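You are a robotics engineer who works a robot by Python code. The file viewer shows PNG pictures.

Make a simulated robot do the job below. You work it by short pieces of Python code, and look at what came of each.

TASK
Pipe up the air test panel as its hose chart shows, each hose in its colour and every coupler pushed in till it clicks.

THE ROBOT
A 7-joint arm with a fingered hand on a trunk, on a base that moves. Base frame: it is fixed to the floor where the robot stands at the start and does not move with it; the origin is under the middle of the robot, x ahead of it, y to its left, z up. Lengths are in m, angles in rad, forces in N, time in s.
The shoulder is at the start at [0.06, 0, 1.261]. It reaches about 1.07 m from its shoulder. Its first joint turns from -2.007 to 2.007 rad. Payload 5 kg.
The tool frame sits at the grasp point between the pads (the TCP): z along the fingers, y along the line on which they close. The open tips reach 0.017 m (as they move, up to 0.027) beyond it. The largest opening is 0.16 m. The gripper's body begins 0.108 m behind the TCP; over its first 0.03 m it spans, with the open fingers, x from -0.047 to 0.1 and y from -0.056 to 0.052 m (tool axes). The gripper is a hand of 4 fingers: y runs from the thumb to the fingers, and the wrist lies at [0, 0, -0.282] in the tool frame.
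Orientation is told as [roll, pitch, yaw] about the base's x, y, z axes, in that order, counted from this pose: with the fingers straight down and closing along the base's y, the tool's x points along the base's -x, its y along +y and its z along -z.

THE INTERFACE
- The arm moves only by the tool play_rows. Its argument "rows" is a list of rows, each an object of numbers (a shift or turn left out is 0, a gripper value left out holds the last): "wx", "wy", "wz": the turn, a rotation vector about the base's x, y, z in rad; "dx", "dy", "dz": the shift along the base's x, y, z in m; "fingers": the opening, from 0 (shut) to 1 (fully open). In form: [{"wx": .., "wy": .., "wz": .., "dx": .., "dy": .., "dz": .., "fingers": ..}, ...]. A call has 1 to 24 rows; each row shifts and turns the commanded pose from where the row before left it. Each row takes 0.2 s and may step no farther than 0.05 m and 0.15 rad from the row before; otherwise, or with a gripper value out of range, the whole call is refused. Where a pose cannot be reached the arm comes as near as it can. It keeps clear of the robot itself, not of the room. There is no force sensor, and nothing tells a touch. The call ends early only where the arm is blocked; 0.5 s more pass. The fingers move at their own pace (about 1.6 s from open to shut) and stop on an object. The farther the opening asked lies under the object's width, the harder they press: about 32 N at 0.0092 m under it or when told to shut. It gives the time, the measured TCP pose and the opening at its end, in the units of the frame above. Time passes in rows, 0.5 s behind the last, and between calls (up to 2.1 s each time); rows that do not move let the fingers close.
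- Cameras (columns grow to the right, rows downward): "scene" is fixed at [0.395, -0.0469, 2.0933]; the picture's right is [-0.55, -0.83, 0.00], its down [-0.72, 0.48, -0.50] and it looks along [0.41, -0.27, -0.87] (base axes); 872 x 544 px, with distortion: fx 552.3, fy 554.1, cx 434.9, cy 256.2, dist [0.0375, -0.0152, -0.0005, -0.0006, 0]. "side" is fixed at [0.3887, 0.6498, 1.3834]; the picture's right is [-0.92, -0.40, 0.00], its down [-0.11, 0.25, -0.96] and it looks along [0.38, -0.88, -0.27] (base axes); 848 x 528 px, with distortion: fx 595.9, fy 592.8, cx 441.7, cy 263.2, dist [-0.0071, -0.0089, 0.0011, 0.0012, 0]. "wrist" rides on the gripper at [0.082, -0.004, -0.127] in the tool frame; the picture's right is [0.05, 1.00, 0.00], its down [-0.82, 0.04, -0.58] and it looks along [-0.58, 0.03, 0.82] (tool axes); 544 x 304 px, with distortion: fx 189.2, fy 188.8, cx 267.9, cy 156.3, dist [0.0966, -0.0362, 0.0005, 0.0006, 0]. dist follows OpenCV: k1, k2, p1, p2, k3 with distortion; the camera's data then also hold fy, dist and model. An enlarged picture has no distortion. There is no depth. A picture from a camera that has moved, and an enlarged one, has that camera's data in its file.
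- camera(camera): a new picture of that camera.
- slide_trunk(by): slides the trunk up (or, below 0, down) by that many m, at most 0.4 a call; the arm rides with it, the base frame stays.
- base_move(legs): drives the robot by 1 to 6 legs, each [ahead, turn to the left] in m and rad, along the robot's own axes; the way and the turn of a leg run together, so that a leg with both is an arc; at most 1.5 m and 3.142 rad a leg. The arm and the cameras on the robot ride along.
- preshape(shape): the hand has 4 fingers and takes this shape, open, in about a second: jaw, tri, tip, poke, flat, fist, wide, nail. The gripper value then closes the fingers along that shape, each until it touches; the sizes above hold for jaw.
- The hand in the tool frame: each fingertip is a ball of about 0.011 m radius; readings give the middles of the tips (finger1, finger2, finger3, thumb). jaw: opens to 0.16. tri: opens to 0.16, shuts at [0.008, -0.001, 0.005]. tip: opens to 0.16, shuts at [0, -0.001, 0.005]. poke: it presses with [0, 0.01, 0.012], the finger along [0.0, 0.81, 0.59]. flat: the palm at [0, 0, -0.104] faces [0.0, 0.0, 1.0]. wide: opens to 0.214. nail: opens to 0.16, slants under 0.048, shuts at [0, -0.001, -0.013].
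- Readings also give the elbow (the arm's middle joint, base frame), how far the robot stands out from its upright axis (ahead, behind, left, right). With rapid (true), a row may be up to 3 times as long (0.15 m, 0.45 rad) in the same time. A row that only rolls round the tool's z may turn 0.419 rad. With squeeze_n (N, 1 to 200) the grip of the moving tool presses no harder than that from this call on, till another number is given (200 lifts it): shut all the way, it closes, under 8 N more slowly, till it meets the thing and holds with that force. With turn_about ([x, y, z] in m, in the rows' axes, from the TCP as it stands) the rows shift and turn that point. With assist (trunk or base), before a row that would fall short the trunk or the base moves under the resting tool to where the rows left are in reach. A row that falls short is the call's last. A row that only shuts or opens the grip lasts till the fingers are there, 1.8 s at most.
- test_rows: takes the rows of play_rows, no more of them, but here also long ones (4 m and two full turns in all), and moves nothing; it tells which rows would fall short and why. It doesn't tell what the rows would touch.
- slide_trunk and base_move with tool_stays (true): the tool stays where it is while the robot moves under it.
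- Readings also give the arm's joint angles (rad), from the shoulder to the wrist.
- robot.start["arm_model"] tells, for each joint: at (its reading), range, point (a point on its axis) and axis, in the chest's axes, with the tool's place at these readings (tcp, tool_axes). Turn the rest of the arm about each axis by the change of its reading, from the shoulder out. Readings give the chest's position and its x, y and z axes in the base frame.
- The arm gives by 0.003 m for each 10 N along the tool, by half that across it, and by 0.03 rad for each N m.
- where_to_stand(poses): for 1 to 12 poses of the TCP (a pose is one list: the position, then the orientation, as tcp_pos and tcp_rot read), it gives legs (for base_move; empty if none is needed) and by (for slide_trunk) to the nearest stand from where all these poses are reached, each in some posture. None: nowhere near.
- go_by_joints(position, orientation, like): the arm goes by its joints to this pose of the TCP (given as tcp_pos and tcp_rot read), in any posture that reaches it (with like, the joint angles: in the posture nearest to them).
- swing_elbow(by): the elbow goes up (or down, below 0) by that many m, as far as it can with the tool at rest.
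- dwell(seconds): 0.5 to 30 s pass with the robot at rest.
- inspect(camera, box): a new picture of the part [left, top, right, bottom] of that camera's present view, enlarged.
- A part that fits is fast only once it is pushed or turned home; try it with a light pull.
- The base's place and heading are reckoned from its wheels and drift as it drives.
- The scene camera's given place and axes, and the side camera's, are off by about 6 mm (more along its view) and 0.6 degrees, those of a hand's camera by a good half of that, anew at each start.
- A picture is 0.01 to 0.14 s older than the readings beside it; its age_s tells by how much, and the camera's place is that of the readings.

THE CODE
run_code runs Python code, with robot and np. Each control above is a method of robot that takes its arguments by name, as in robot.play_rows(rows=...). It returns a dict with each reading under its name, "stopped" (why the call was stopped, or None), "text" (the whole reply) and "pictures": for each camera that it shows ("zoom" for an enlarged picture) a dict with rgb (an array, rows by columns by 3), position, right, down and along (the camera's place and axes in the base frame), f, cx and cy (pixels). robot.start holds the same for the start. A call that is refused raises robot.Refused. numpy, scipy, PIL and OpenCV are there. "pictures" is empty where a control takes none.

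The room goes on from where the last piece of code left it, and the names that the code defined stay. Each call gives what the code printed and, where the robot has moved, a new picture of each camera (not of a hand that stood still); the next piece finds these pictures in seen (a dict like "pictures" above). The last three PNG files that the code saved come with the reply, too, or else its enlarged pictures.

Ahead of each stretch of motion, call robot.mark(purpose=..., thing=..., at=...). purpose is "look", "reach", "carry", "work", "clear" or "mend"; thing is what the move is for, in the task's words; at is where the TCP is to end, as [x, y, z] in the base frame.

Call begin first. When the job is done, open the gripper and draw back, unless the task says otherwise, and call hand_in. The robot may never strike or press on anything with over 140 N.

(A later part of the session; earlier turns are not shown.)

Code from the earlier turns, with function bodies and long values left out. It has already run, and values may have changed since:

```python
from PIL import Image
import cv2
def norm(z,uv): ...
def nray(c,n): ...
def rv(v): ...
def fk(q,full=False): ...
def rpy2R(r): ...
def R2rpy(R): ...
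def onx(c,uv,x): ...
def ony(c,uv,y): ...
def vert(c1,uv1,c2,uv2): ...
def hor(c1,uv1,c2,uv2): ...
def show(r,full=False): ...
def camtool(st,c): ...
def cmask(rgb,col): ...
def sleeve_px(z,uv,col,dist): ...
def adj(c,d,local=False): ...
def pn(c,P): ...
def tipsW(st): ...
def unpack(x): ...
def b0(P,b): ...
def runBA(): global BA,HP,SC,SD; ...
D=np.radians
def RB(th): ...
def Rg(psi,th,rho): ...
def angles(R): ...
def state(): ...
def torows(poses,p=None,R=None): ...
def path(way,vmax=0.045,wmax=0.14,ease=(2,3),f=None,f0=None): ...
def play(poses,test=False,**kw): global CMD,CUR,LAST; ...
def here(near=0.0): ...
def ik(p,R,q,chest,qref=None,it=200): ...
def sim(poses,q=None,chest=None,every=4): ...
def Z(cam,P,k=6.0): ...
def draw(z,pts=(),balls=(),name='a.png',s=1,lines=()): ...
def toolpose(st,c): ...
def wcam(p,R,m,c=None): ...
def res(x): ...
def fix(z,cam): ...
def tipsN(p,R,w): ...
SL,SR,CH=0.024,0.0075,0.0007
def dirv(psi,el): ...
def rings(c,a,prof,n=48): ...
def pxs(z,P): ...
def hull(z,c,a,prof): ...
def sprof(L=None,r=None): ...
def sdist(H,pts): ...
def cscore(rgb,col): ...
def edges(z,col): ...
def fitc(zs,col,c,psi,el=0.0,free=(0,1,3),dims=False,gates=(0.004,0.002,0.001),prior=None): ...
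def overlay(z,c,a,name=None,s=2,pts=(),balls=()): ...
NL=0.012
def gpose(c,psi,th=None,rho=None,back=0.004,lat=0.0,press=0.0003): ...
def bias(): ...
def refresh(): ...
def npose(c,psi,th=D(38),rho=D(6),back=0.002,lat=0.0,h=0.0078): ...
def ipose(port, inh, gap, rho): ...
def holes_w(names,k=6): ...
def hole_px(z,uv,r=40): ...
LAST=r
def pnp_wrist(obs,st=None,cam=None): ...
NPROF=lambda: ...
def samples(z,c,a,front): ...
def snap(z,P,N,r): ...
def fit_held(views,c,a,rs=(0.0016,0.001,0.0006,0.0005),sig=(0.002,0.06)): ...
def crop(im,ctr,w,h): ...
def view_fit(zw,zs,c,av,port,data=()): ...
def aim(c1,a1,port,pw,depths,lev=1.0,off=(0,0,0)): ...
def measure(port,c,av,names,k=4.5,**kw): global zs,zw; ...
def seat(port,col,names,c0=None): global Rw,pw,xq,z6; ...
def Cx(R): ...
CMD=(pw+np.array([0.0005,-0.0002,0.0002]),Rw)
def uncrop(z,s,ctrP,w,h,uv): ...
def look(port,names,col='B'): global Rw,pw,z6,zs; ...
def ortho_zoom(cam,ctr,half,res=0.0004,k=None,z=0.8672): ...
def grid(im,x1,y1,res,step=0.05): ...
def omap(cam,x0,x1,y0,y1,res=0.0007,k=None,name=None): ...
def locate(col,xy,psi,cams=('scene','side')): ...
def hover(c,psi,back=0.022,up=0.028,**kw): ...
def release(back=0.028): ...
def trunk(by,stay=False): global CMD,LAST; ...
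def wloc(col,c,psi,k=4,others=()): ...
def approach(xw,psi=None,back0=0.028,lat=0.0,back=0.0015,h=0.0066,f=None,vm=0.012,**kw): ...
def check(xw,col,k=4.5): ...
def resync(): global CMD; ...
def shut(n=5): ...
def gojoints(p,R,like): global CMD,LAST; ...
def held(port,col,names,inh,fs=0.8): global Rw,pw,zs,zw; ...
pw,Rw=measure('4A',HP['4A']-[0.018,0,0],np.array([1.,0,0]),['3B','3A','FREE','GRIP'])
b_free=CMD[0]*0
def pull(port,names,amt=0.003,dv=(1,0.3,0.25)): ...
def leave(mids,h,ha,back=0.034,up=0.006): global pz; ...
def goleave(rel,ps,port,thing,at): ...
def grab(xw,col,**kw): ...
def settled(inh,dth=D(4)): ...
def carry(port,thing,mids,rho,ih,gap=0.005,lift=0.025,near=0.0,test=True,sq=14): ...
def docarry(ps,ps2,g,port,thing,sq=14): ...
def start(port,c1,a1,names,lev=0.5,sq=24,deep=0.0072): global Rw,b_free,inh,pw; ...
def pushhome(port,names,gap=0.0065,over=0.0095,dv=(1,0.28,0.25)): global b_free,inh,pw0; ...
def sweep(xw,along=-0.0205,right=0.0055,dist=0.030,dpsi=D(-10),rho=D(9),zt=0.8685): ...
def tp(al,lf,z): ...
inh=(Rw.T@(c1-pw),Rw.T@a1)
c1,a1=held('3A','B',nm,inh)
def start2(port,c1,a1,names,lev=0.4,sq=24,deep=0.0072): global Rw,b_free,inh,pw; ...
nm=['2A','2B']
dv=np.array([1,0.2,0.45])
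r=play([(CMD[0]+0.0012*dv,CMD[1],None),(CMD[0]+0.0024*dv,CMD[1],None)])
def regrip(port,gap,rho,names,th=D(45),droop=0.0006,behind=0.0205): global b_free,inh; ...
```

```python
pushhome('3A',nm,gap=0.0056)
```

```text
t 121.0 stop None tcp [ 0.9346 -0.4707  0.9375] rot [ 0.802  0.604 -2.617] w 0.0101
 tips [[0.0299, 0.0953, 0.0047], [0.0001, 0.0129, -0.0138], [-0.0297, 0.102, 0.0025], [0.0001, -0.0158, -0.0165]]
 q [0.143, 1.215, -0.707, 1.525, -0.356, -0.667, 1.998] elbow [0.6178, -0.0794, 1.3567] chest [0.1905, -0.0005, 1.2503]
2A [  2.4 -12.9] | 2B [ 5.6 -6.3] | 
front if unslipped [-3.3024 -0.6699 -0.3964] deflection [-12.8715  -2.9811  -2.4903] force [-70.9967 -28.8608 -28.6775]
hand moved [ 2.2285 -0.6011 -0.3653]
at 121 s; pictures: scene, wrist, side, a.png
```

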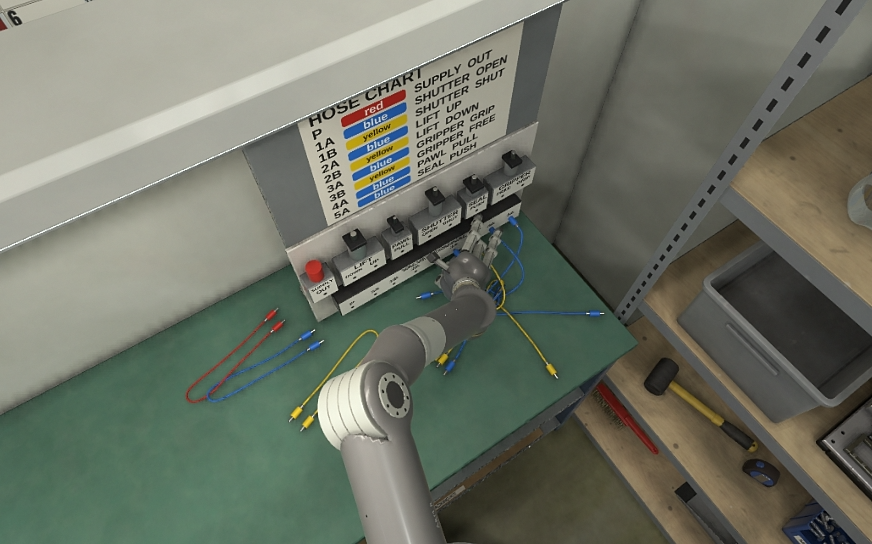

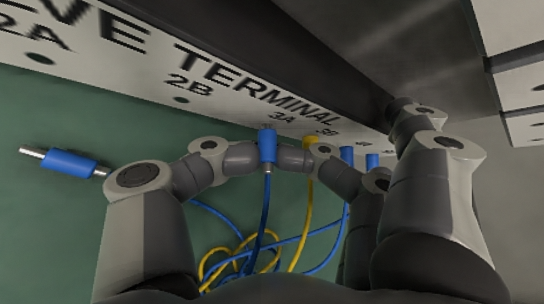

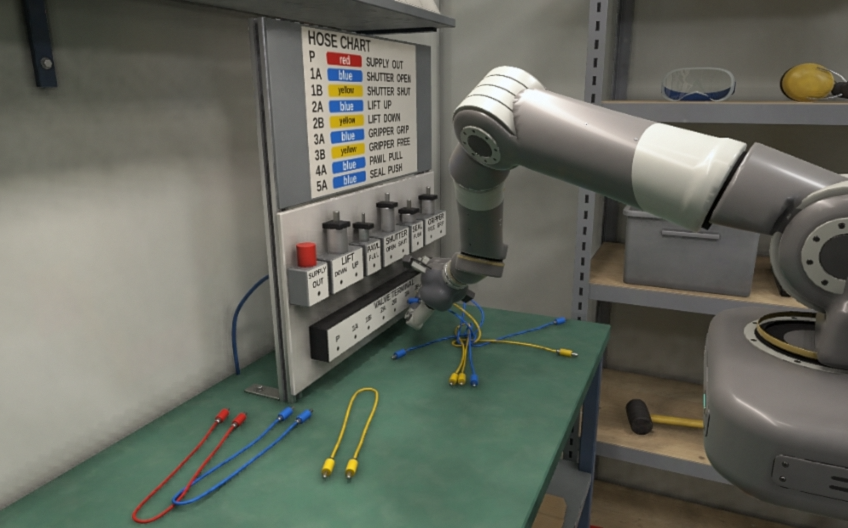

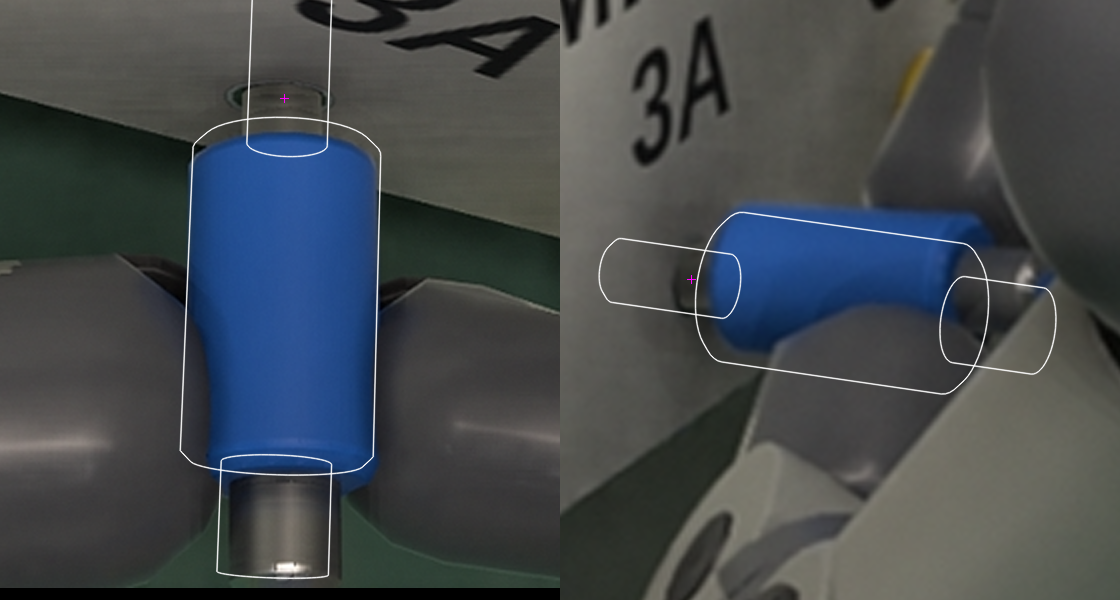

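```python
Pfull=CMD[0].copy()
base=pw+b_free   # command that would hold the hand here unloaded
robot.mark(purpose='mend',thing='level the coupler in 3A',at=(base+[0.002,0,-0.002]).tolist())
t1=base+np.array([0.003,0.0012,-0.0018])
r=play([((Pfull+t1)/2,CMD[1],None),(t1,CMD[1],None)]);show(r)
look('3A',nm)
```

```text
t 121.7 stop None tcp [ 0.9327 -0.4713  0.9353] rot [ 0.806  0.607 -2.612] w 0.0088
 tips [[0.0299, 0.0953, 0.0047], [-0.0006, 0.013, -0.0132], [-0.0297, 0.102, 0.0025], [0.0001, -0.0158, -0.0165]]
 q [0.147, 1.215, -0.703, 1.532, -0.34, -0.682, 1.99] elbow [0.6173, -0.0799, 1.3587] chest [0.1906, -0.0007, 1.2511]
2A [ 5.5 -1.5] | 2B [10.1  3.8] | 
front if unslipped [-3.8772 -0.6289 -2.079 ] deflection [-3.5088 -1.1967  0.0624] force [-18.6724 -10.8057  -3.3842]
at 122 s; pictures: scene, wrist, side, a.png
```

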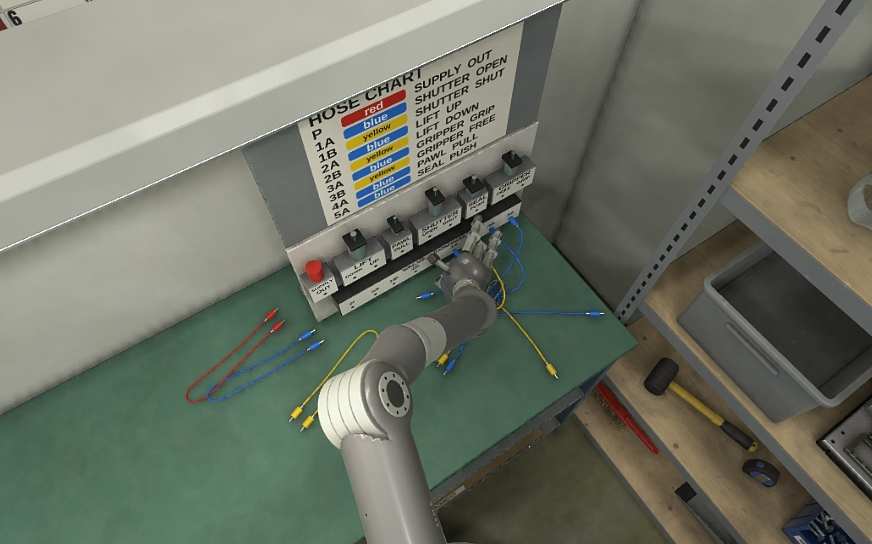

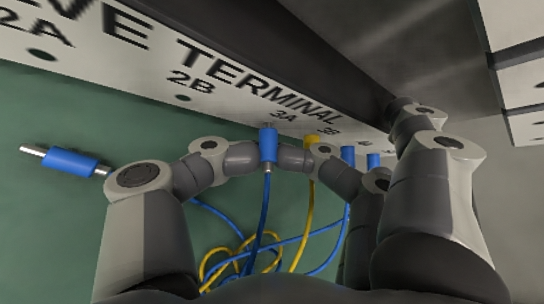

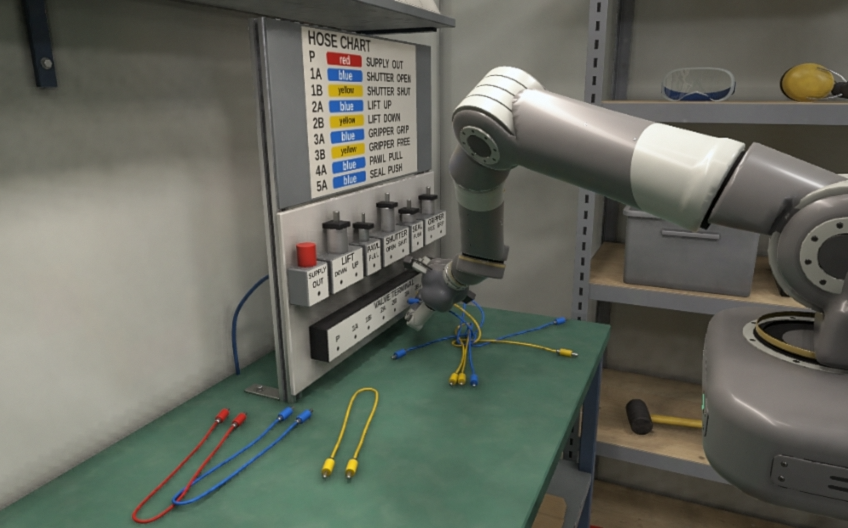

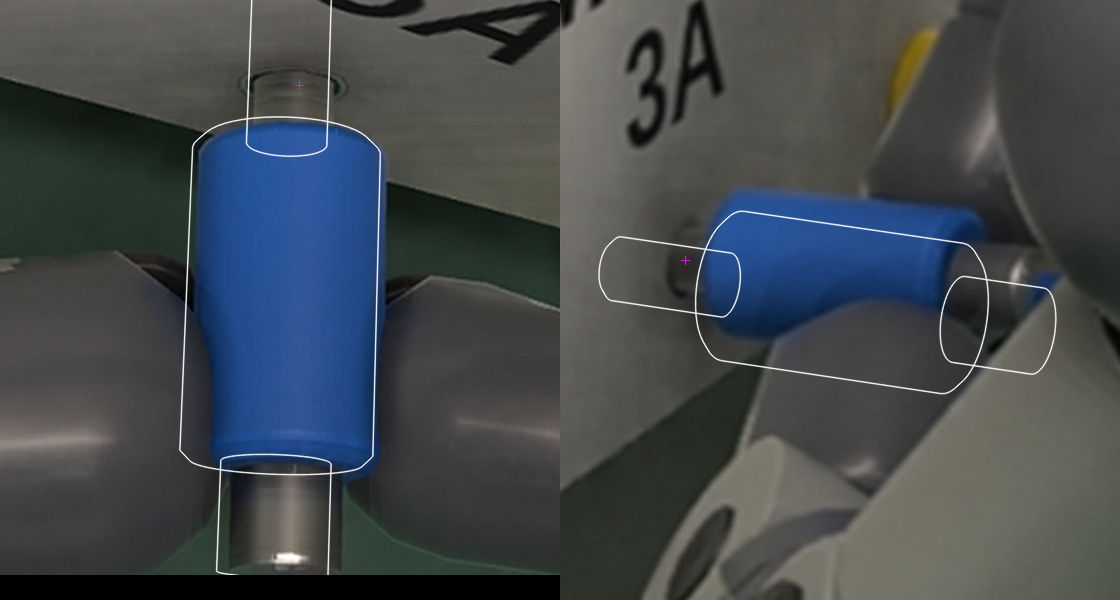

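```python
def inport(port,gap,k=5):
    c=HP[port]-[gap+0.012,0,0];av=np.array([1.,0,0])
    zw=wcam(pw,Rw,BA['m'],Z('wrist',c,k));zs=Z('side',c,6)
    c1,a1,data=fit_held([(zw,0.25),(zs,0.6)],c,av)
    print('front-hole mm',(c1+a1*SL/2-HP[port])*1000,'axis deg (yaw,pitch)',np.degrees(np.arcsin(a1[1:])))
    T=np.array(LAST['fingertips']);mid=pw+Rw@((T[1]+T[3])/2);e=mid-c1;print('pinch: along',e@a1*1000,'off axis (tool-up, tool-y)',(e-a1*(e@a1))@np.cross(Rw[:,1],a1)*1000,e@Rw[:,1]*1000)
    Image.fromarray(np.hstack([crop(overlay(zw,c1,a1,None,2,pts=[HP[port]]),pxs(zw,c1)[0]*2,560,600),crop(overlay(zs,c1,a1,None,4,pts=[HP[port]]),pxs(zs,c1)[0]*4,560,600)])).save('a.png')
    return c1,a1
c1,a1=inport('3A',0.005)
print(np.cross(Rw[:,1],a1))
z=Z('scene',HP['3A']+[0,-0.06,0.05],6);Image.fromarray(z['rgb']).save('b.png')
z=Z('wrist',pw+Rw@np.array([0.03,0.11,-0.01]),2.5);Image.fromarray(cv2.resize(z['rgb'],None,fx=2,fy=2)).save('c.png')
```

```text
front-hole mm [-6.0966  0.7769  0.5687] axis deg (yaw,pitch) [-6.9042 -8.3245]
pinch: along -6.1826642712474325 off axis (tool-up, tool-y) -6.8507291821285605 -0.687389106693516
[0.1879 0.5817 0.7914]
at 122 s; pictures: a.png, b.png, c.png
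```

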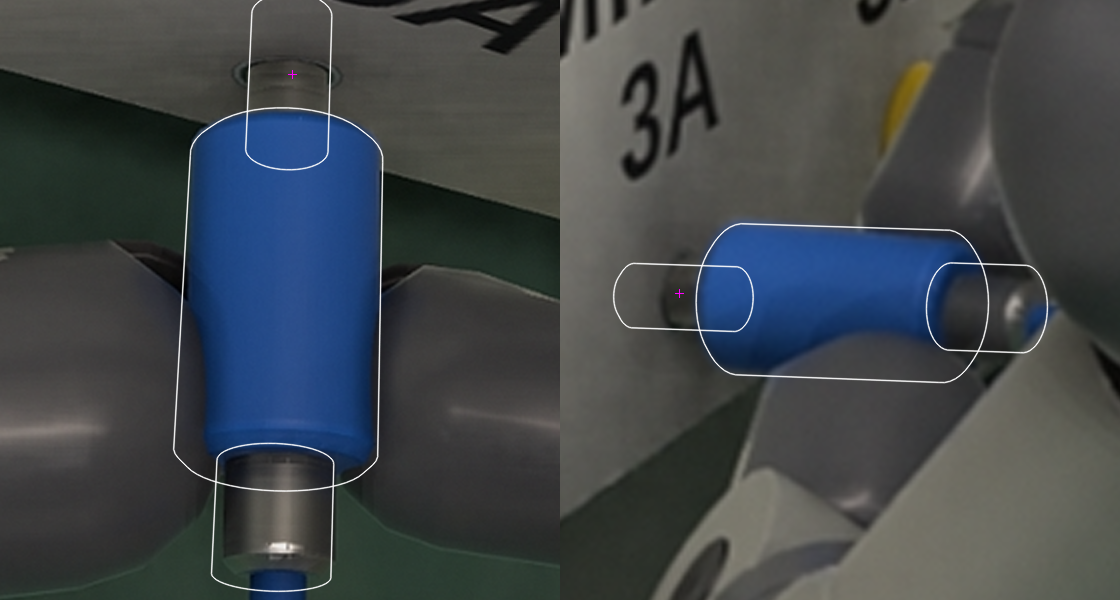

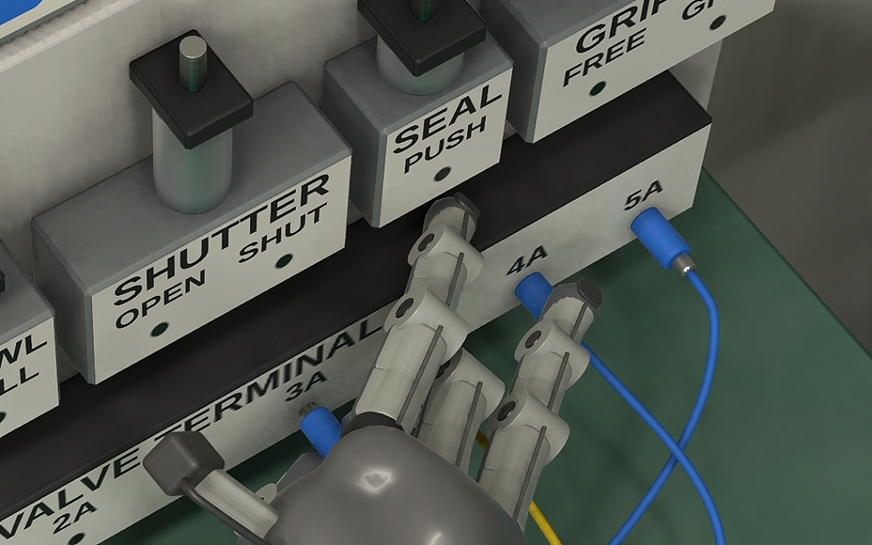

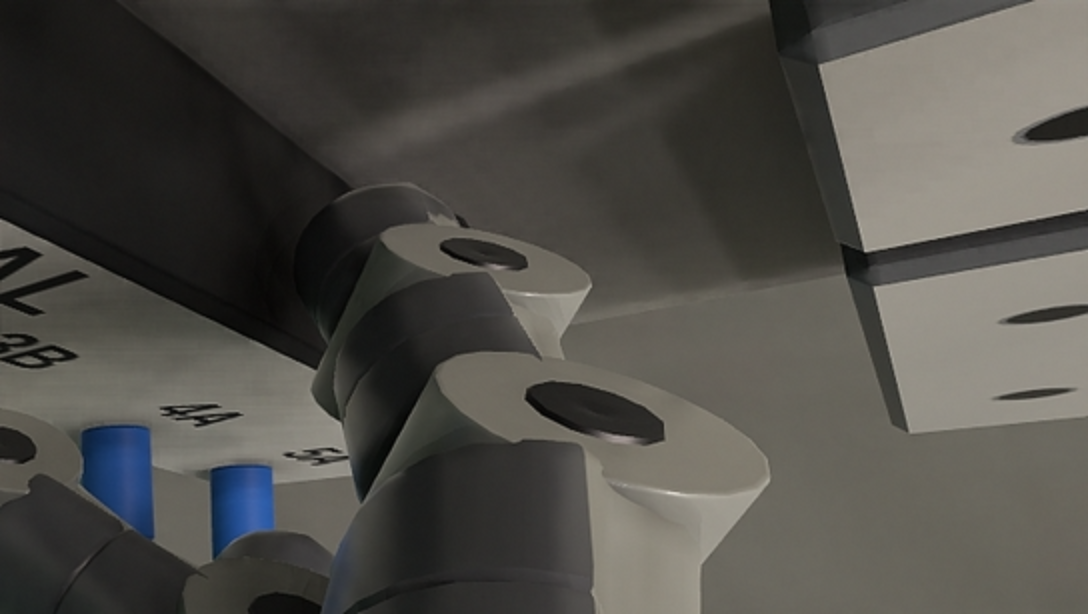

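```python
up=np.cross(Rw[:,1],[1,0,0]);print(up)
bb=np.array([-0.0005,0.0003,0.001])
pin=HP['3A']+[-0.005-0.020,0,0]+0.0003*up
Rr=Rg(0,D(45),D(36.5));g=pin-Rr@np.array([0,-0.0012,-0.0138])+bb
print((g-CMD[0])*1000,(g-bb-pw)*1000)
o=0.020/0.16
r=play([(CMD[0]-[0.002,0.0005,0],CMD[1],o),(CMD[0]-[0.002,0.0005,0],CMD[1],o),(g,Rr,o)]);show(r)
b_free=bb
look('3A',nm);c1,a1=inport('3A',0.005)
```

```text
[-0.      0.593   0.8052]
[-3.8014 -0.3634  2.5521] [-0.6591  1.2123  3.1844]
t 122.8 stop None tcp [ 0.9328 -0.4687  0.9372] rot [ 0.806  0.607 -2.607] w 0.0179
 tips [[0.0306, 0.1018, 0.0008], [-0.0008, 0.0188, -0.0124], [-0.0299, 0.1054, -0.0004], [0.0008, -0.0207, -0.0155]]
 q [0.145, 1.208, -0.703, 1.541, -0.346, -0.686, 1.986] elbow [0.6152, -0.0777, 1.3598] chest [0.191, -0.0005, 1.251]
2A [1.2 0.3] | 2B [2.5 2.2] | 
front if unslipped [-4.8864  1.8328  0.4943] deflection [-0.3262  1.2036 -0.6018] force [-1.2464  7.4723 -4.7587]
front-hole mm [-5.8832  1.162   0.4713] axis deg (yaw,pitch) [-4.4349 -3.4854]
pinch: along -7.423505795185941 off axis (tool-up, tool-y) -2.282389090012619 -0.08754214532986213
at 123 s; pictures: scene, wrist, side, a.png
```

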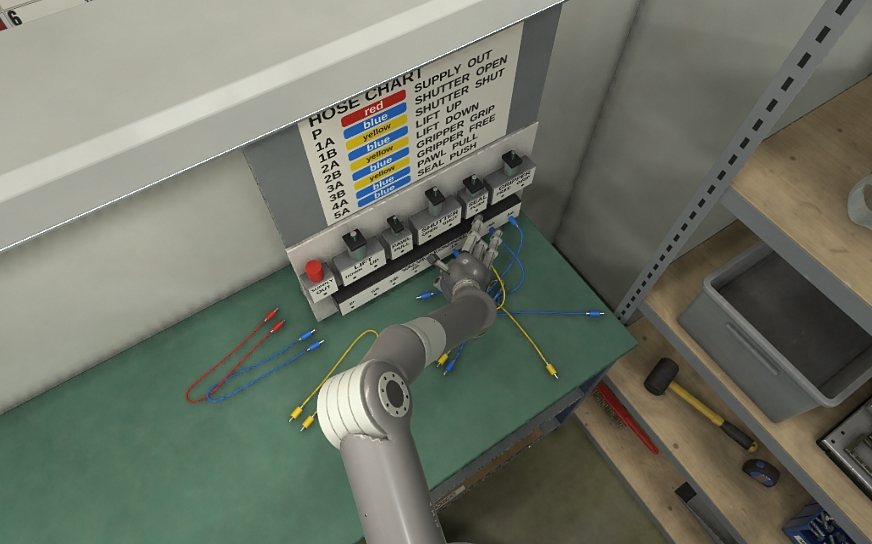

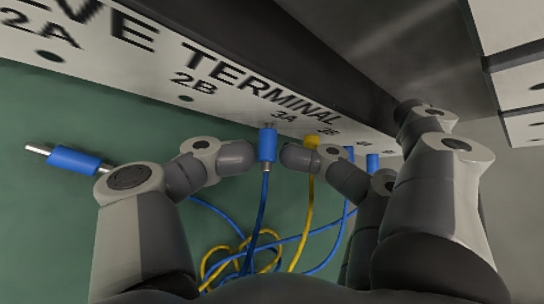

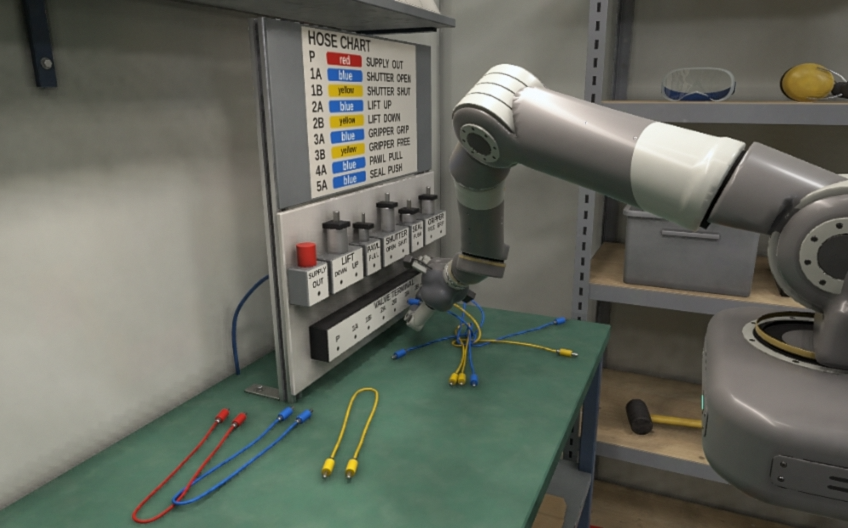

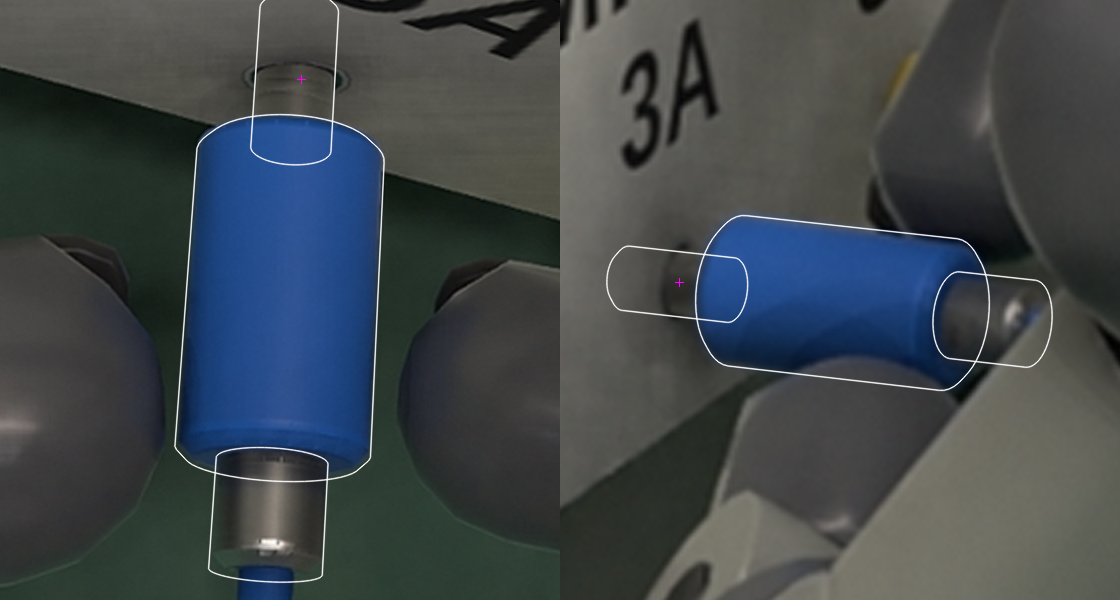

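```python
g1=CMD[0]+0.0022*up
r=play([(g1,CMD[1],None),(g1,CMD[1],0.0)]);print(r['width'])
g2=g1-0.0024*up+[0.001,-0.0003,0]
r=play([(g2,CMD[1],None)]);show(r)
look('3A',nm);c1,a1=inport('3A',0.0055)
```

```text
0.0075
t 125.3 stop None tcp [ 0.9331 -0.4696  0.9385] rot [ 0.806  0.607 -2.605] w 0.0074
 tips [[0.0305, 0.0959, 0.0032], [0.001, 0.0139, -0.0123], [-0.0291, 0.1014, 0.0008], [0.0004, -0.0159, -0.015]]
 q [0.147, 1.204, -0.7, 1.539, -0.347, -0.682, 1.986] elbow [0.6173, -0.0778, 1.3608] chest [0.1906, -0.0002, 1.251]
2A [ 3.  -3.2] | 2B [ 6.1 -0.3] | 
front if unslipped [-4.0466  1.5628  1.2648] deflection [-0.4706  1.3437  0.3162] force [-0.5977  7.4561  0.0699]
front-hole mm [-6.3198  0.6759  0.33  ] axis deg (yaw,pitch) [-4.3363 -6.5866]
pinch: along -5.490902669593898 off axis (tool-up, tool-y) -1.7307928718409786 -0.16628140809034758
at 125 s; pictures: scene, wrist, side, a.png
```

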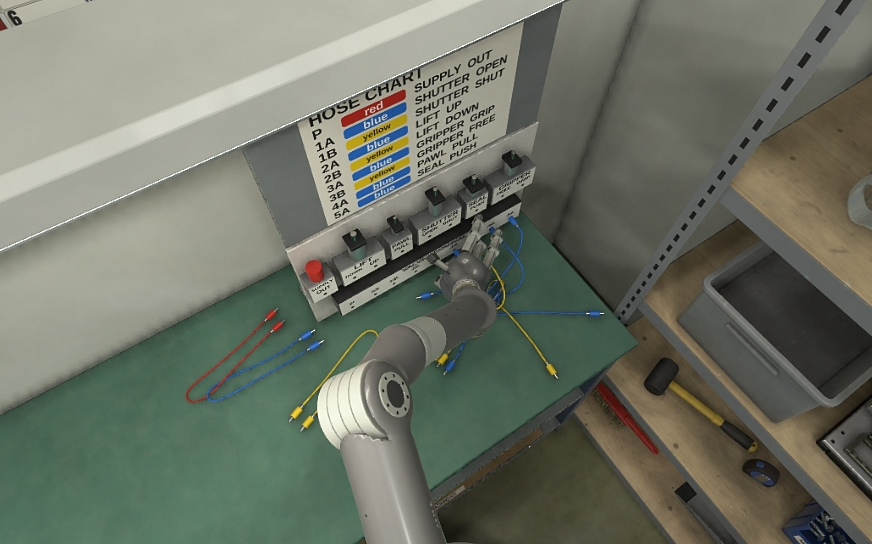

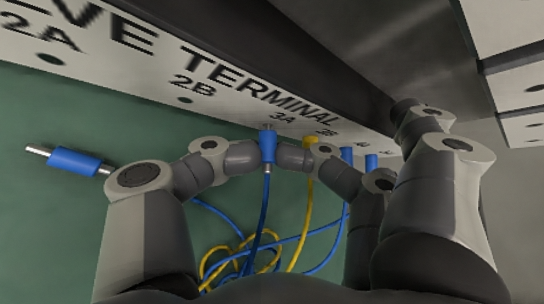

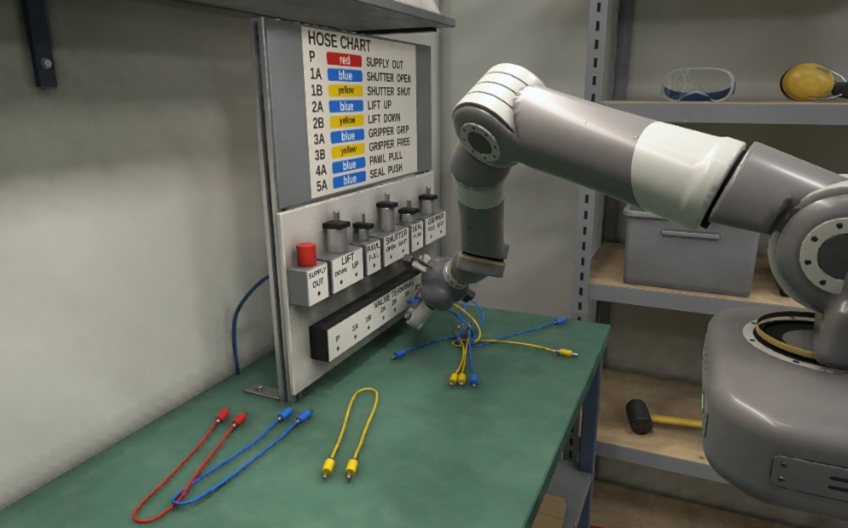

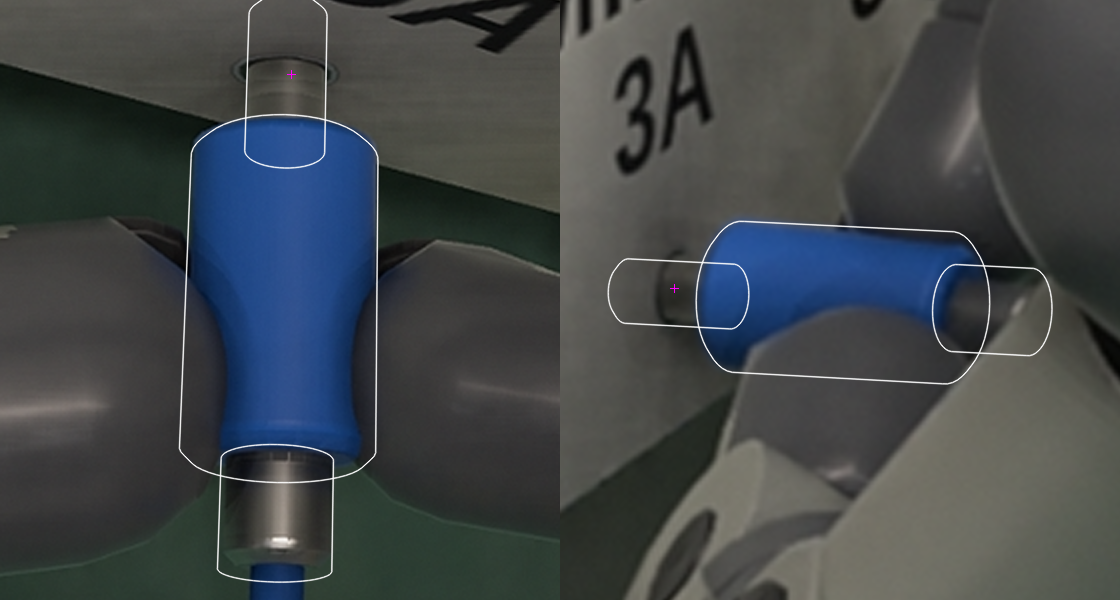

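```python
def three(port,gap,av=np.array([1.,0,0])):
    av=np.array(av,float);av/=np.linalg.norm(av)
    c=HP[port]+[0.003,0,0]-av*(gap+0.015)
    zw=wcam(pw,Rw,BA['m'],Z('wrist',c,5));zs=Z('side',c,6);zc=Z('scene',c,6)
    ims=[crop(overlay(z,c,av,None,s,pts=[HP[port]]),pxs(z,c)[0]*s,480,560) for z,s in((zw,2),(zs,4),(zc,5))]
    Image.fromarray(np.hstack(ims)).save('a.png')
    T=np.array(LAST['fingertips']);print('pinch-hole mm',(pw+Rw@((T[1]+T[3])/2)-HP[port])*1000)
three('3A',0.0058)
```

```text
pinch-hole mm [-23.8838   1.1506   0.8318]
at 125 s; pictures: a.png
```

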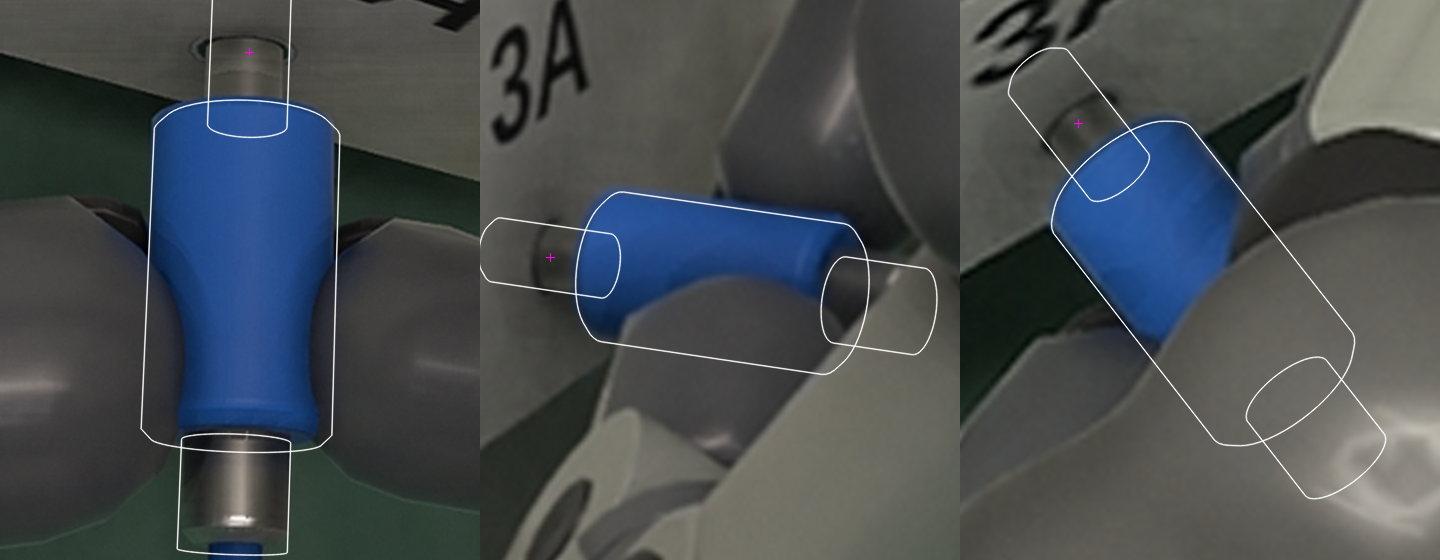

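```python
gap=0.0058
inh=(Rw.T@(HP['3A']-[gap+0.012,0,0]-pw),Rw.T@np.array([1.,0,0]))
p0,R0c=CMD;b_free=CMD[0]-pw;pw0=pw.copy();dv=np.array([1,0.15,0.06])
robot.mark(purpose='work',thing='hose coupler into port 3A',at=(p0+[gap,0,0]).tolist())
r=play([(p0+k*dv,R0c,None) for k in (0.003,0.006,0.0085,0.0105)]);show(r)
look('3A',nm);print('hand moved',(pw-pw0)*1000);three('3A',gap-(pw-pw0)[0]+0.001)
```

```text
t 126.5 stop None tcp [ 0.9379 -0.4683  0.9386] rot [ 0.805  0.604 -2.609] w 0.0079
 tips [[0.0308, 0.0957, 0.0049], [0.001, 0.0139, -0.0123], [-0.0301, 0.0951, 0.004], [0.0004, -0.0159, -0.015]]
 q [0.14, 1.216, -0.712, 1.518, -0.365, -0.667, 2.011] elbow [0.6159, -0.0769, 1.3544] chest [0.191, 0.001, 1.2485]
2A [0.6 3.4] | 2B [2.4 4.4] | 
front if unslipped [-0.8723  0.0606  0.7246] deflection [-5.6157 -1.4972  0.1378] force [-29.4414 -14.7651  -5.5592]
hand moved [4.8843 0.0778 0.7678]
pinch-hole mm [-18.9493   1.2628   1.6292]
at 127 s; pictures: scene, wrist, side, a.png
```

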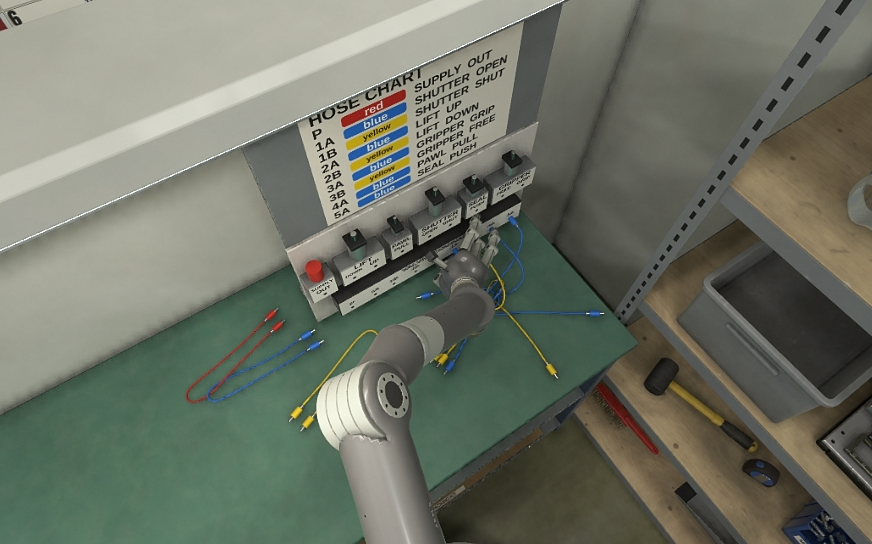

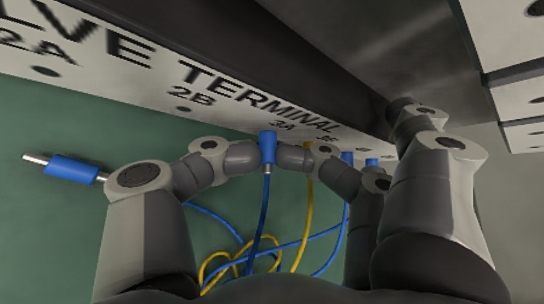

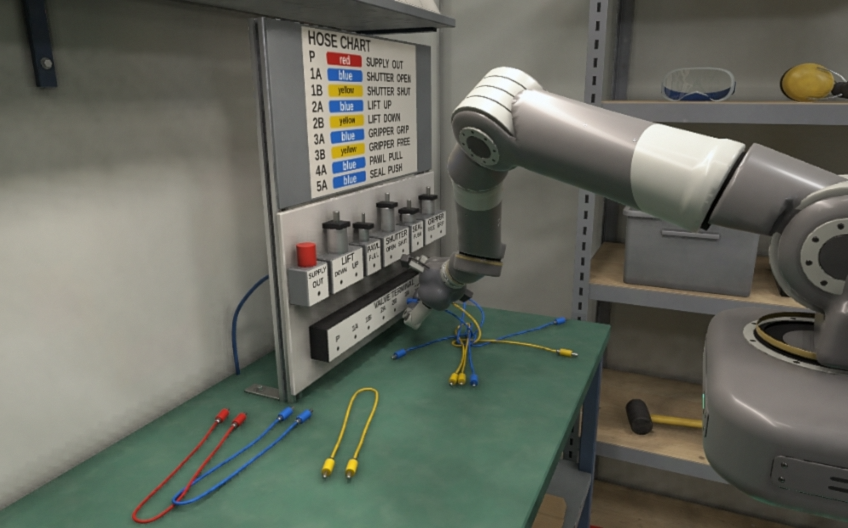

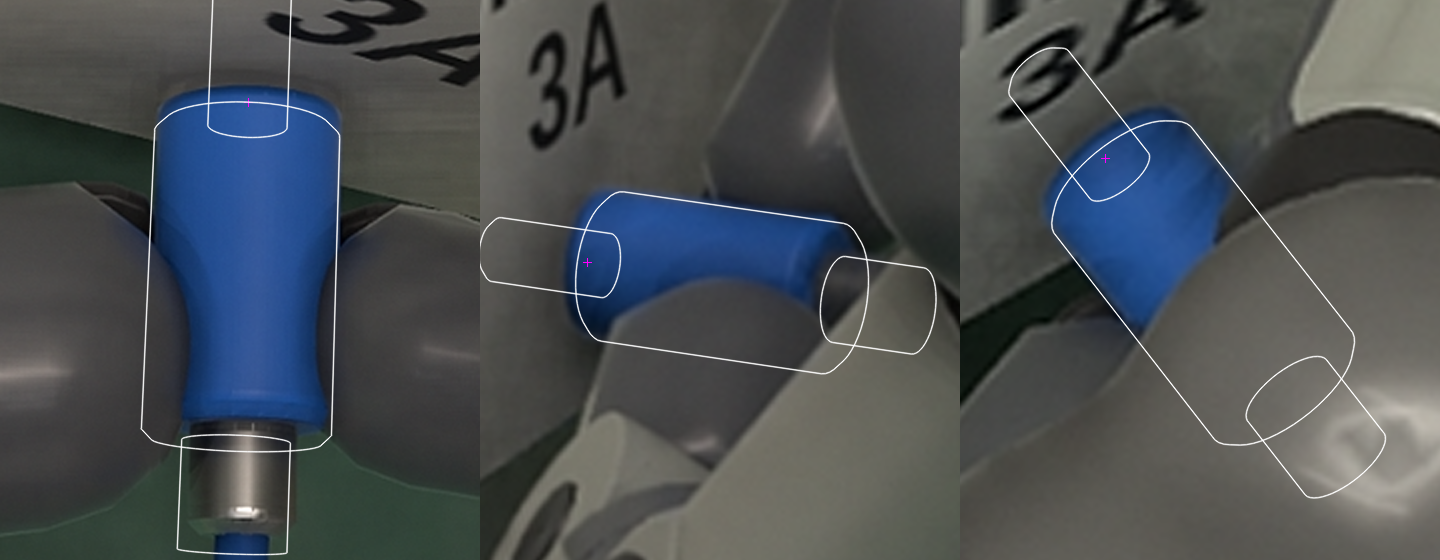

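```python
r=play([(CMD[0]+k*np.array([1,0.1,-0.1]),CMD[1],None) for k in (0.0017,0.0034)]);show(r)
look('3A',nm);three('3A',0.0);im1=np.array(Image.open('a.png'))
pull('3A',nm,dv=(1,0.15,0.1));three('3A',0.0);Image.fromarray(im1).save('b.png')
```

```text
t 127.1 stop None tcp [ 0.9401 -0.4691  0.9377] rot [ 0.807  0.604 -2.612] w 0.0079
 tips [[0.0308, 0.0957, 0.0049], [0.001, 0.0139, -0.0123], [-0.0301, 0.0951, 0.004], [0.0004, -0.0159, -0.015]]
 q [0.138, 1.218, -0.71, 1.513, -0.363, -0.66, 2.009] elbow [0.6162, -0.0763, 1.3555] chest [0.1905, 0.0008, 1.2486]
2A [  1.8 -10.8] | 2B [ 5.4 -5.1] | 
front if unslipped [ 0.5448 -0.2244  0.0029] deflection [-7.6036 -2.1117 -0.2461] force [-40.5467 -20.1805  -9.8428]
pinch-hole mm [-17.5306   1.0172   0.8871]
t 127.9 stop None tcp [ 0.9396 -0.4691  0.9378] rot [ 0.809  0.605 -2.602] w 0.0073
 tips [[0.0308, 0.0957, 0.0049], [0.001, 0.0139, -0.0123], [-0.0301, 0.0951, 0.004], [0.0004, -0.0159, -0.015]]
 q [0.145, 1.215, -0.707, 1.52, -0.358, -0.675, 2.002] elbow [0.6166, -0.082, 1.3549] chest [0.1923, 0.0007, 1.2496]
2A [ 2.6 -4. ] | 2B [ 5.  -0.6] | 
front if unslipped [ 0.24   -0.2241 -0.1537] deflection [4.0287 0.389  0.1232] force [20.6669  6.2573  5.7809]
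pinch-hole mm [-17.8453   0.8993   0.6843]
at 128 s; pictures: scene, wrist, side, a.png, b.png
```

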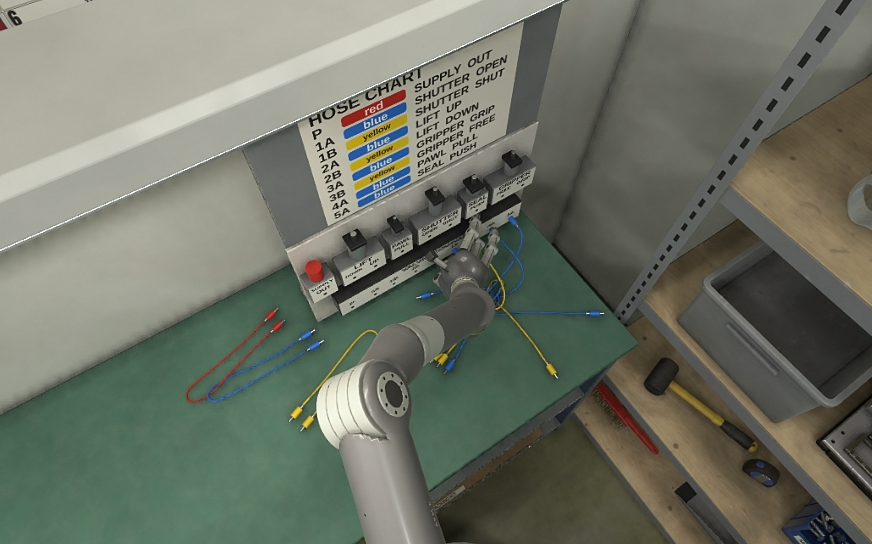

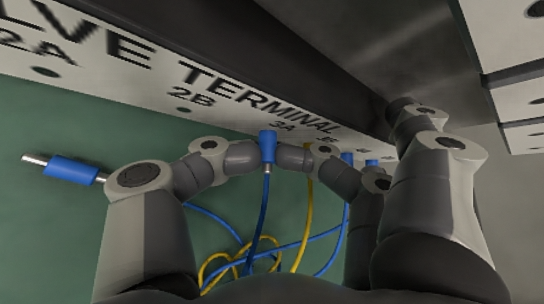

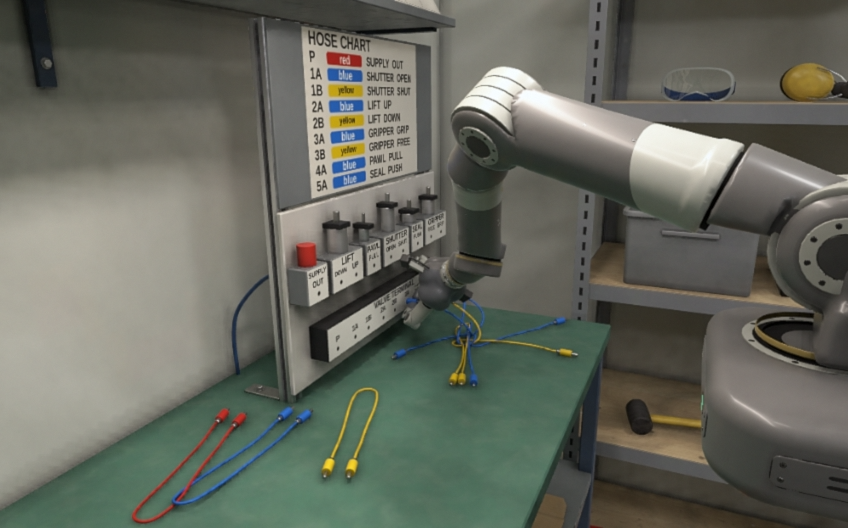

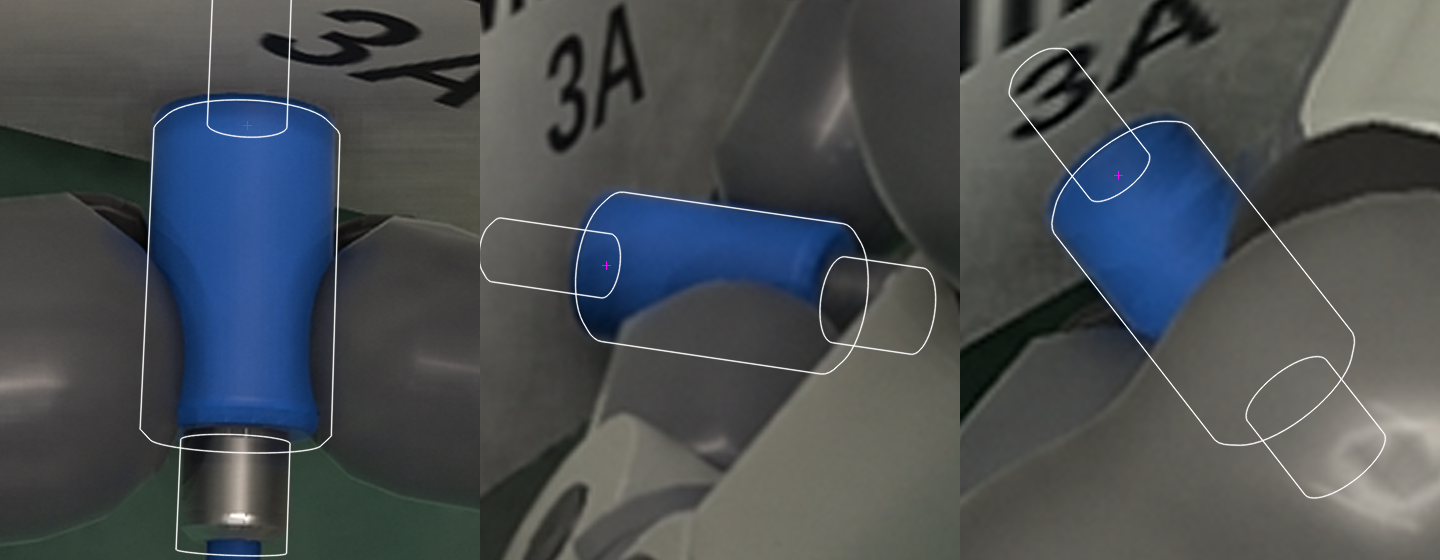

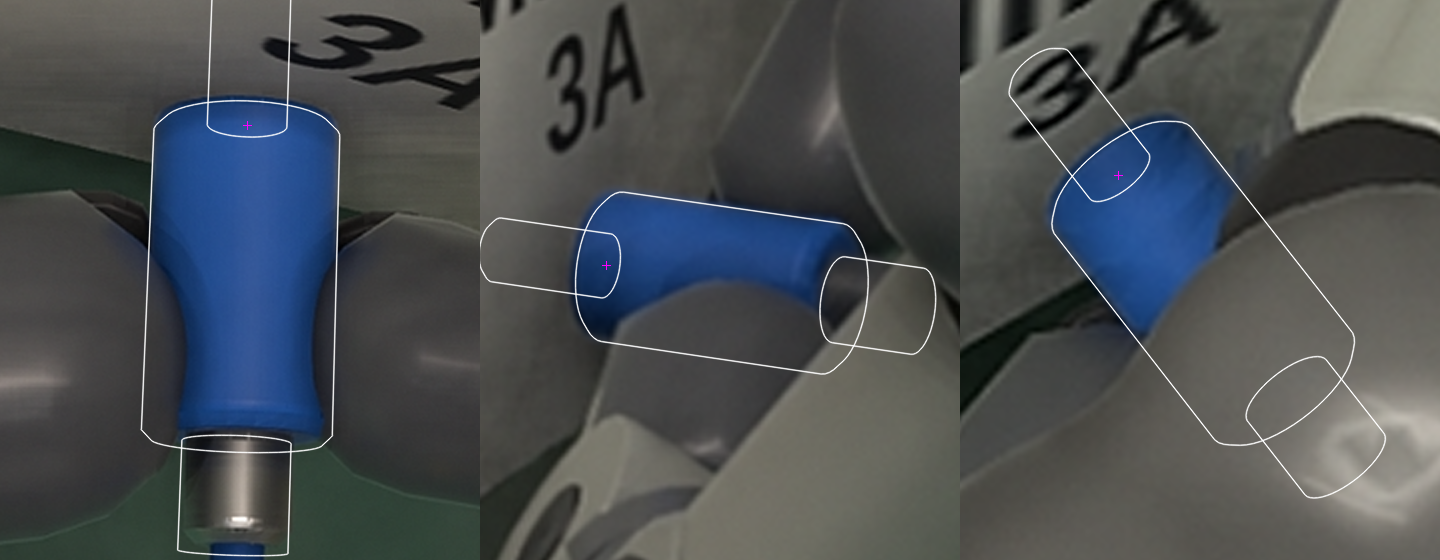

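```python
refresh()
im=omap('scene',0.55,1.0,-0.72,-0.15,0.00055,name='b.png')
z=Z('side',[0.78,-0.38,0.87],3);Image.fromarray(z['rgb']).save('c.png')
x=locate('Y',(0.756,-0.315),D(108))
```

```text
coupler [ 0.7573 -0.3099  0.8674] 109.51450172324274 0.0003252182885410258 [86, 92]
at 128 s; pictures: b.png, c.png, a.png
```

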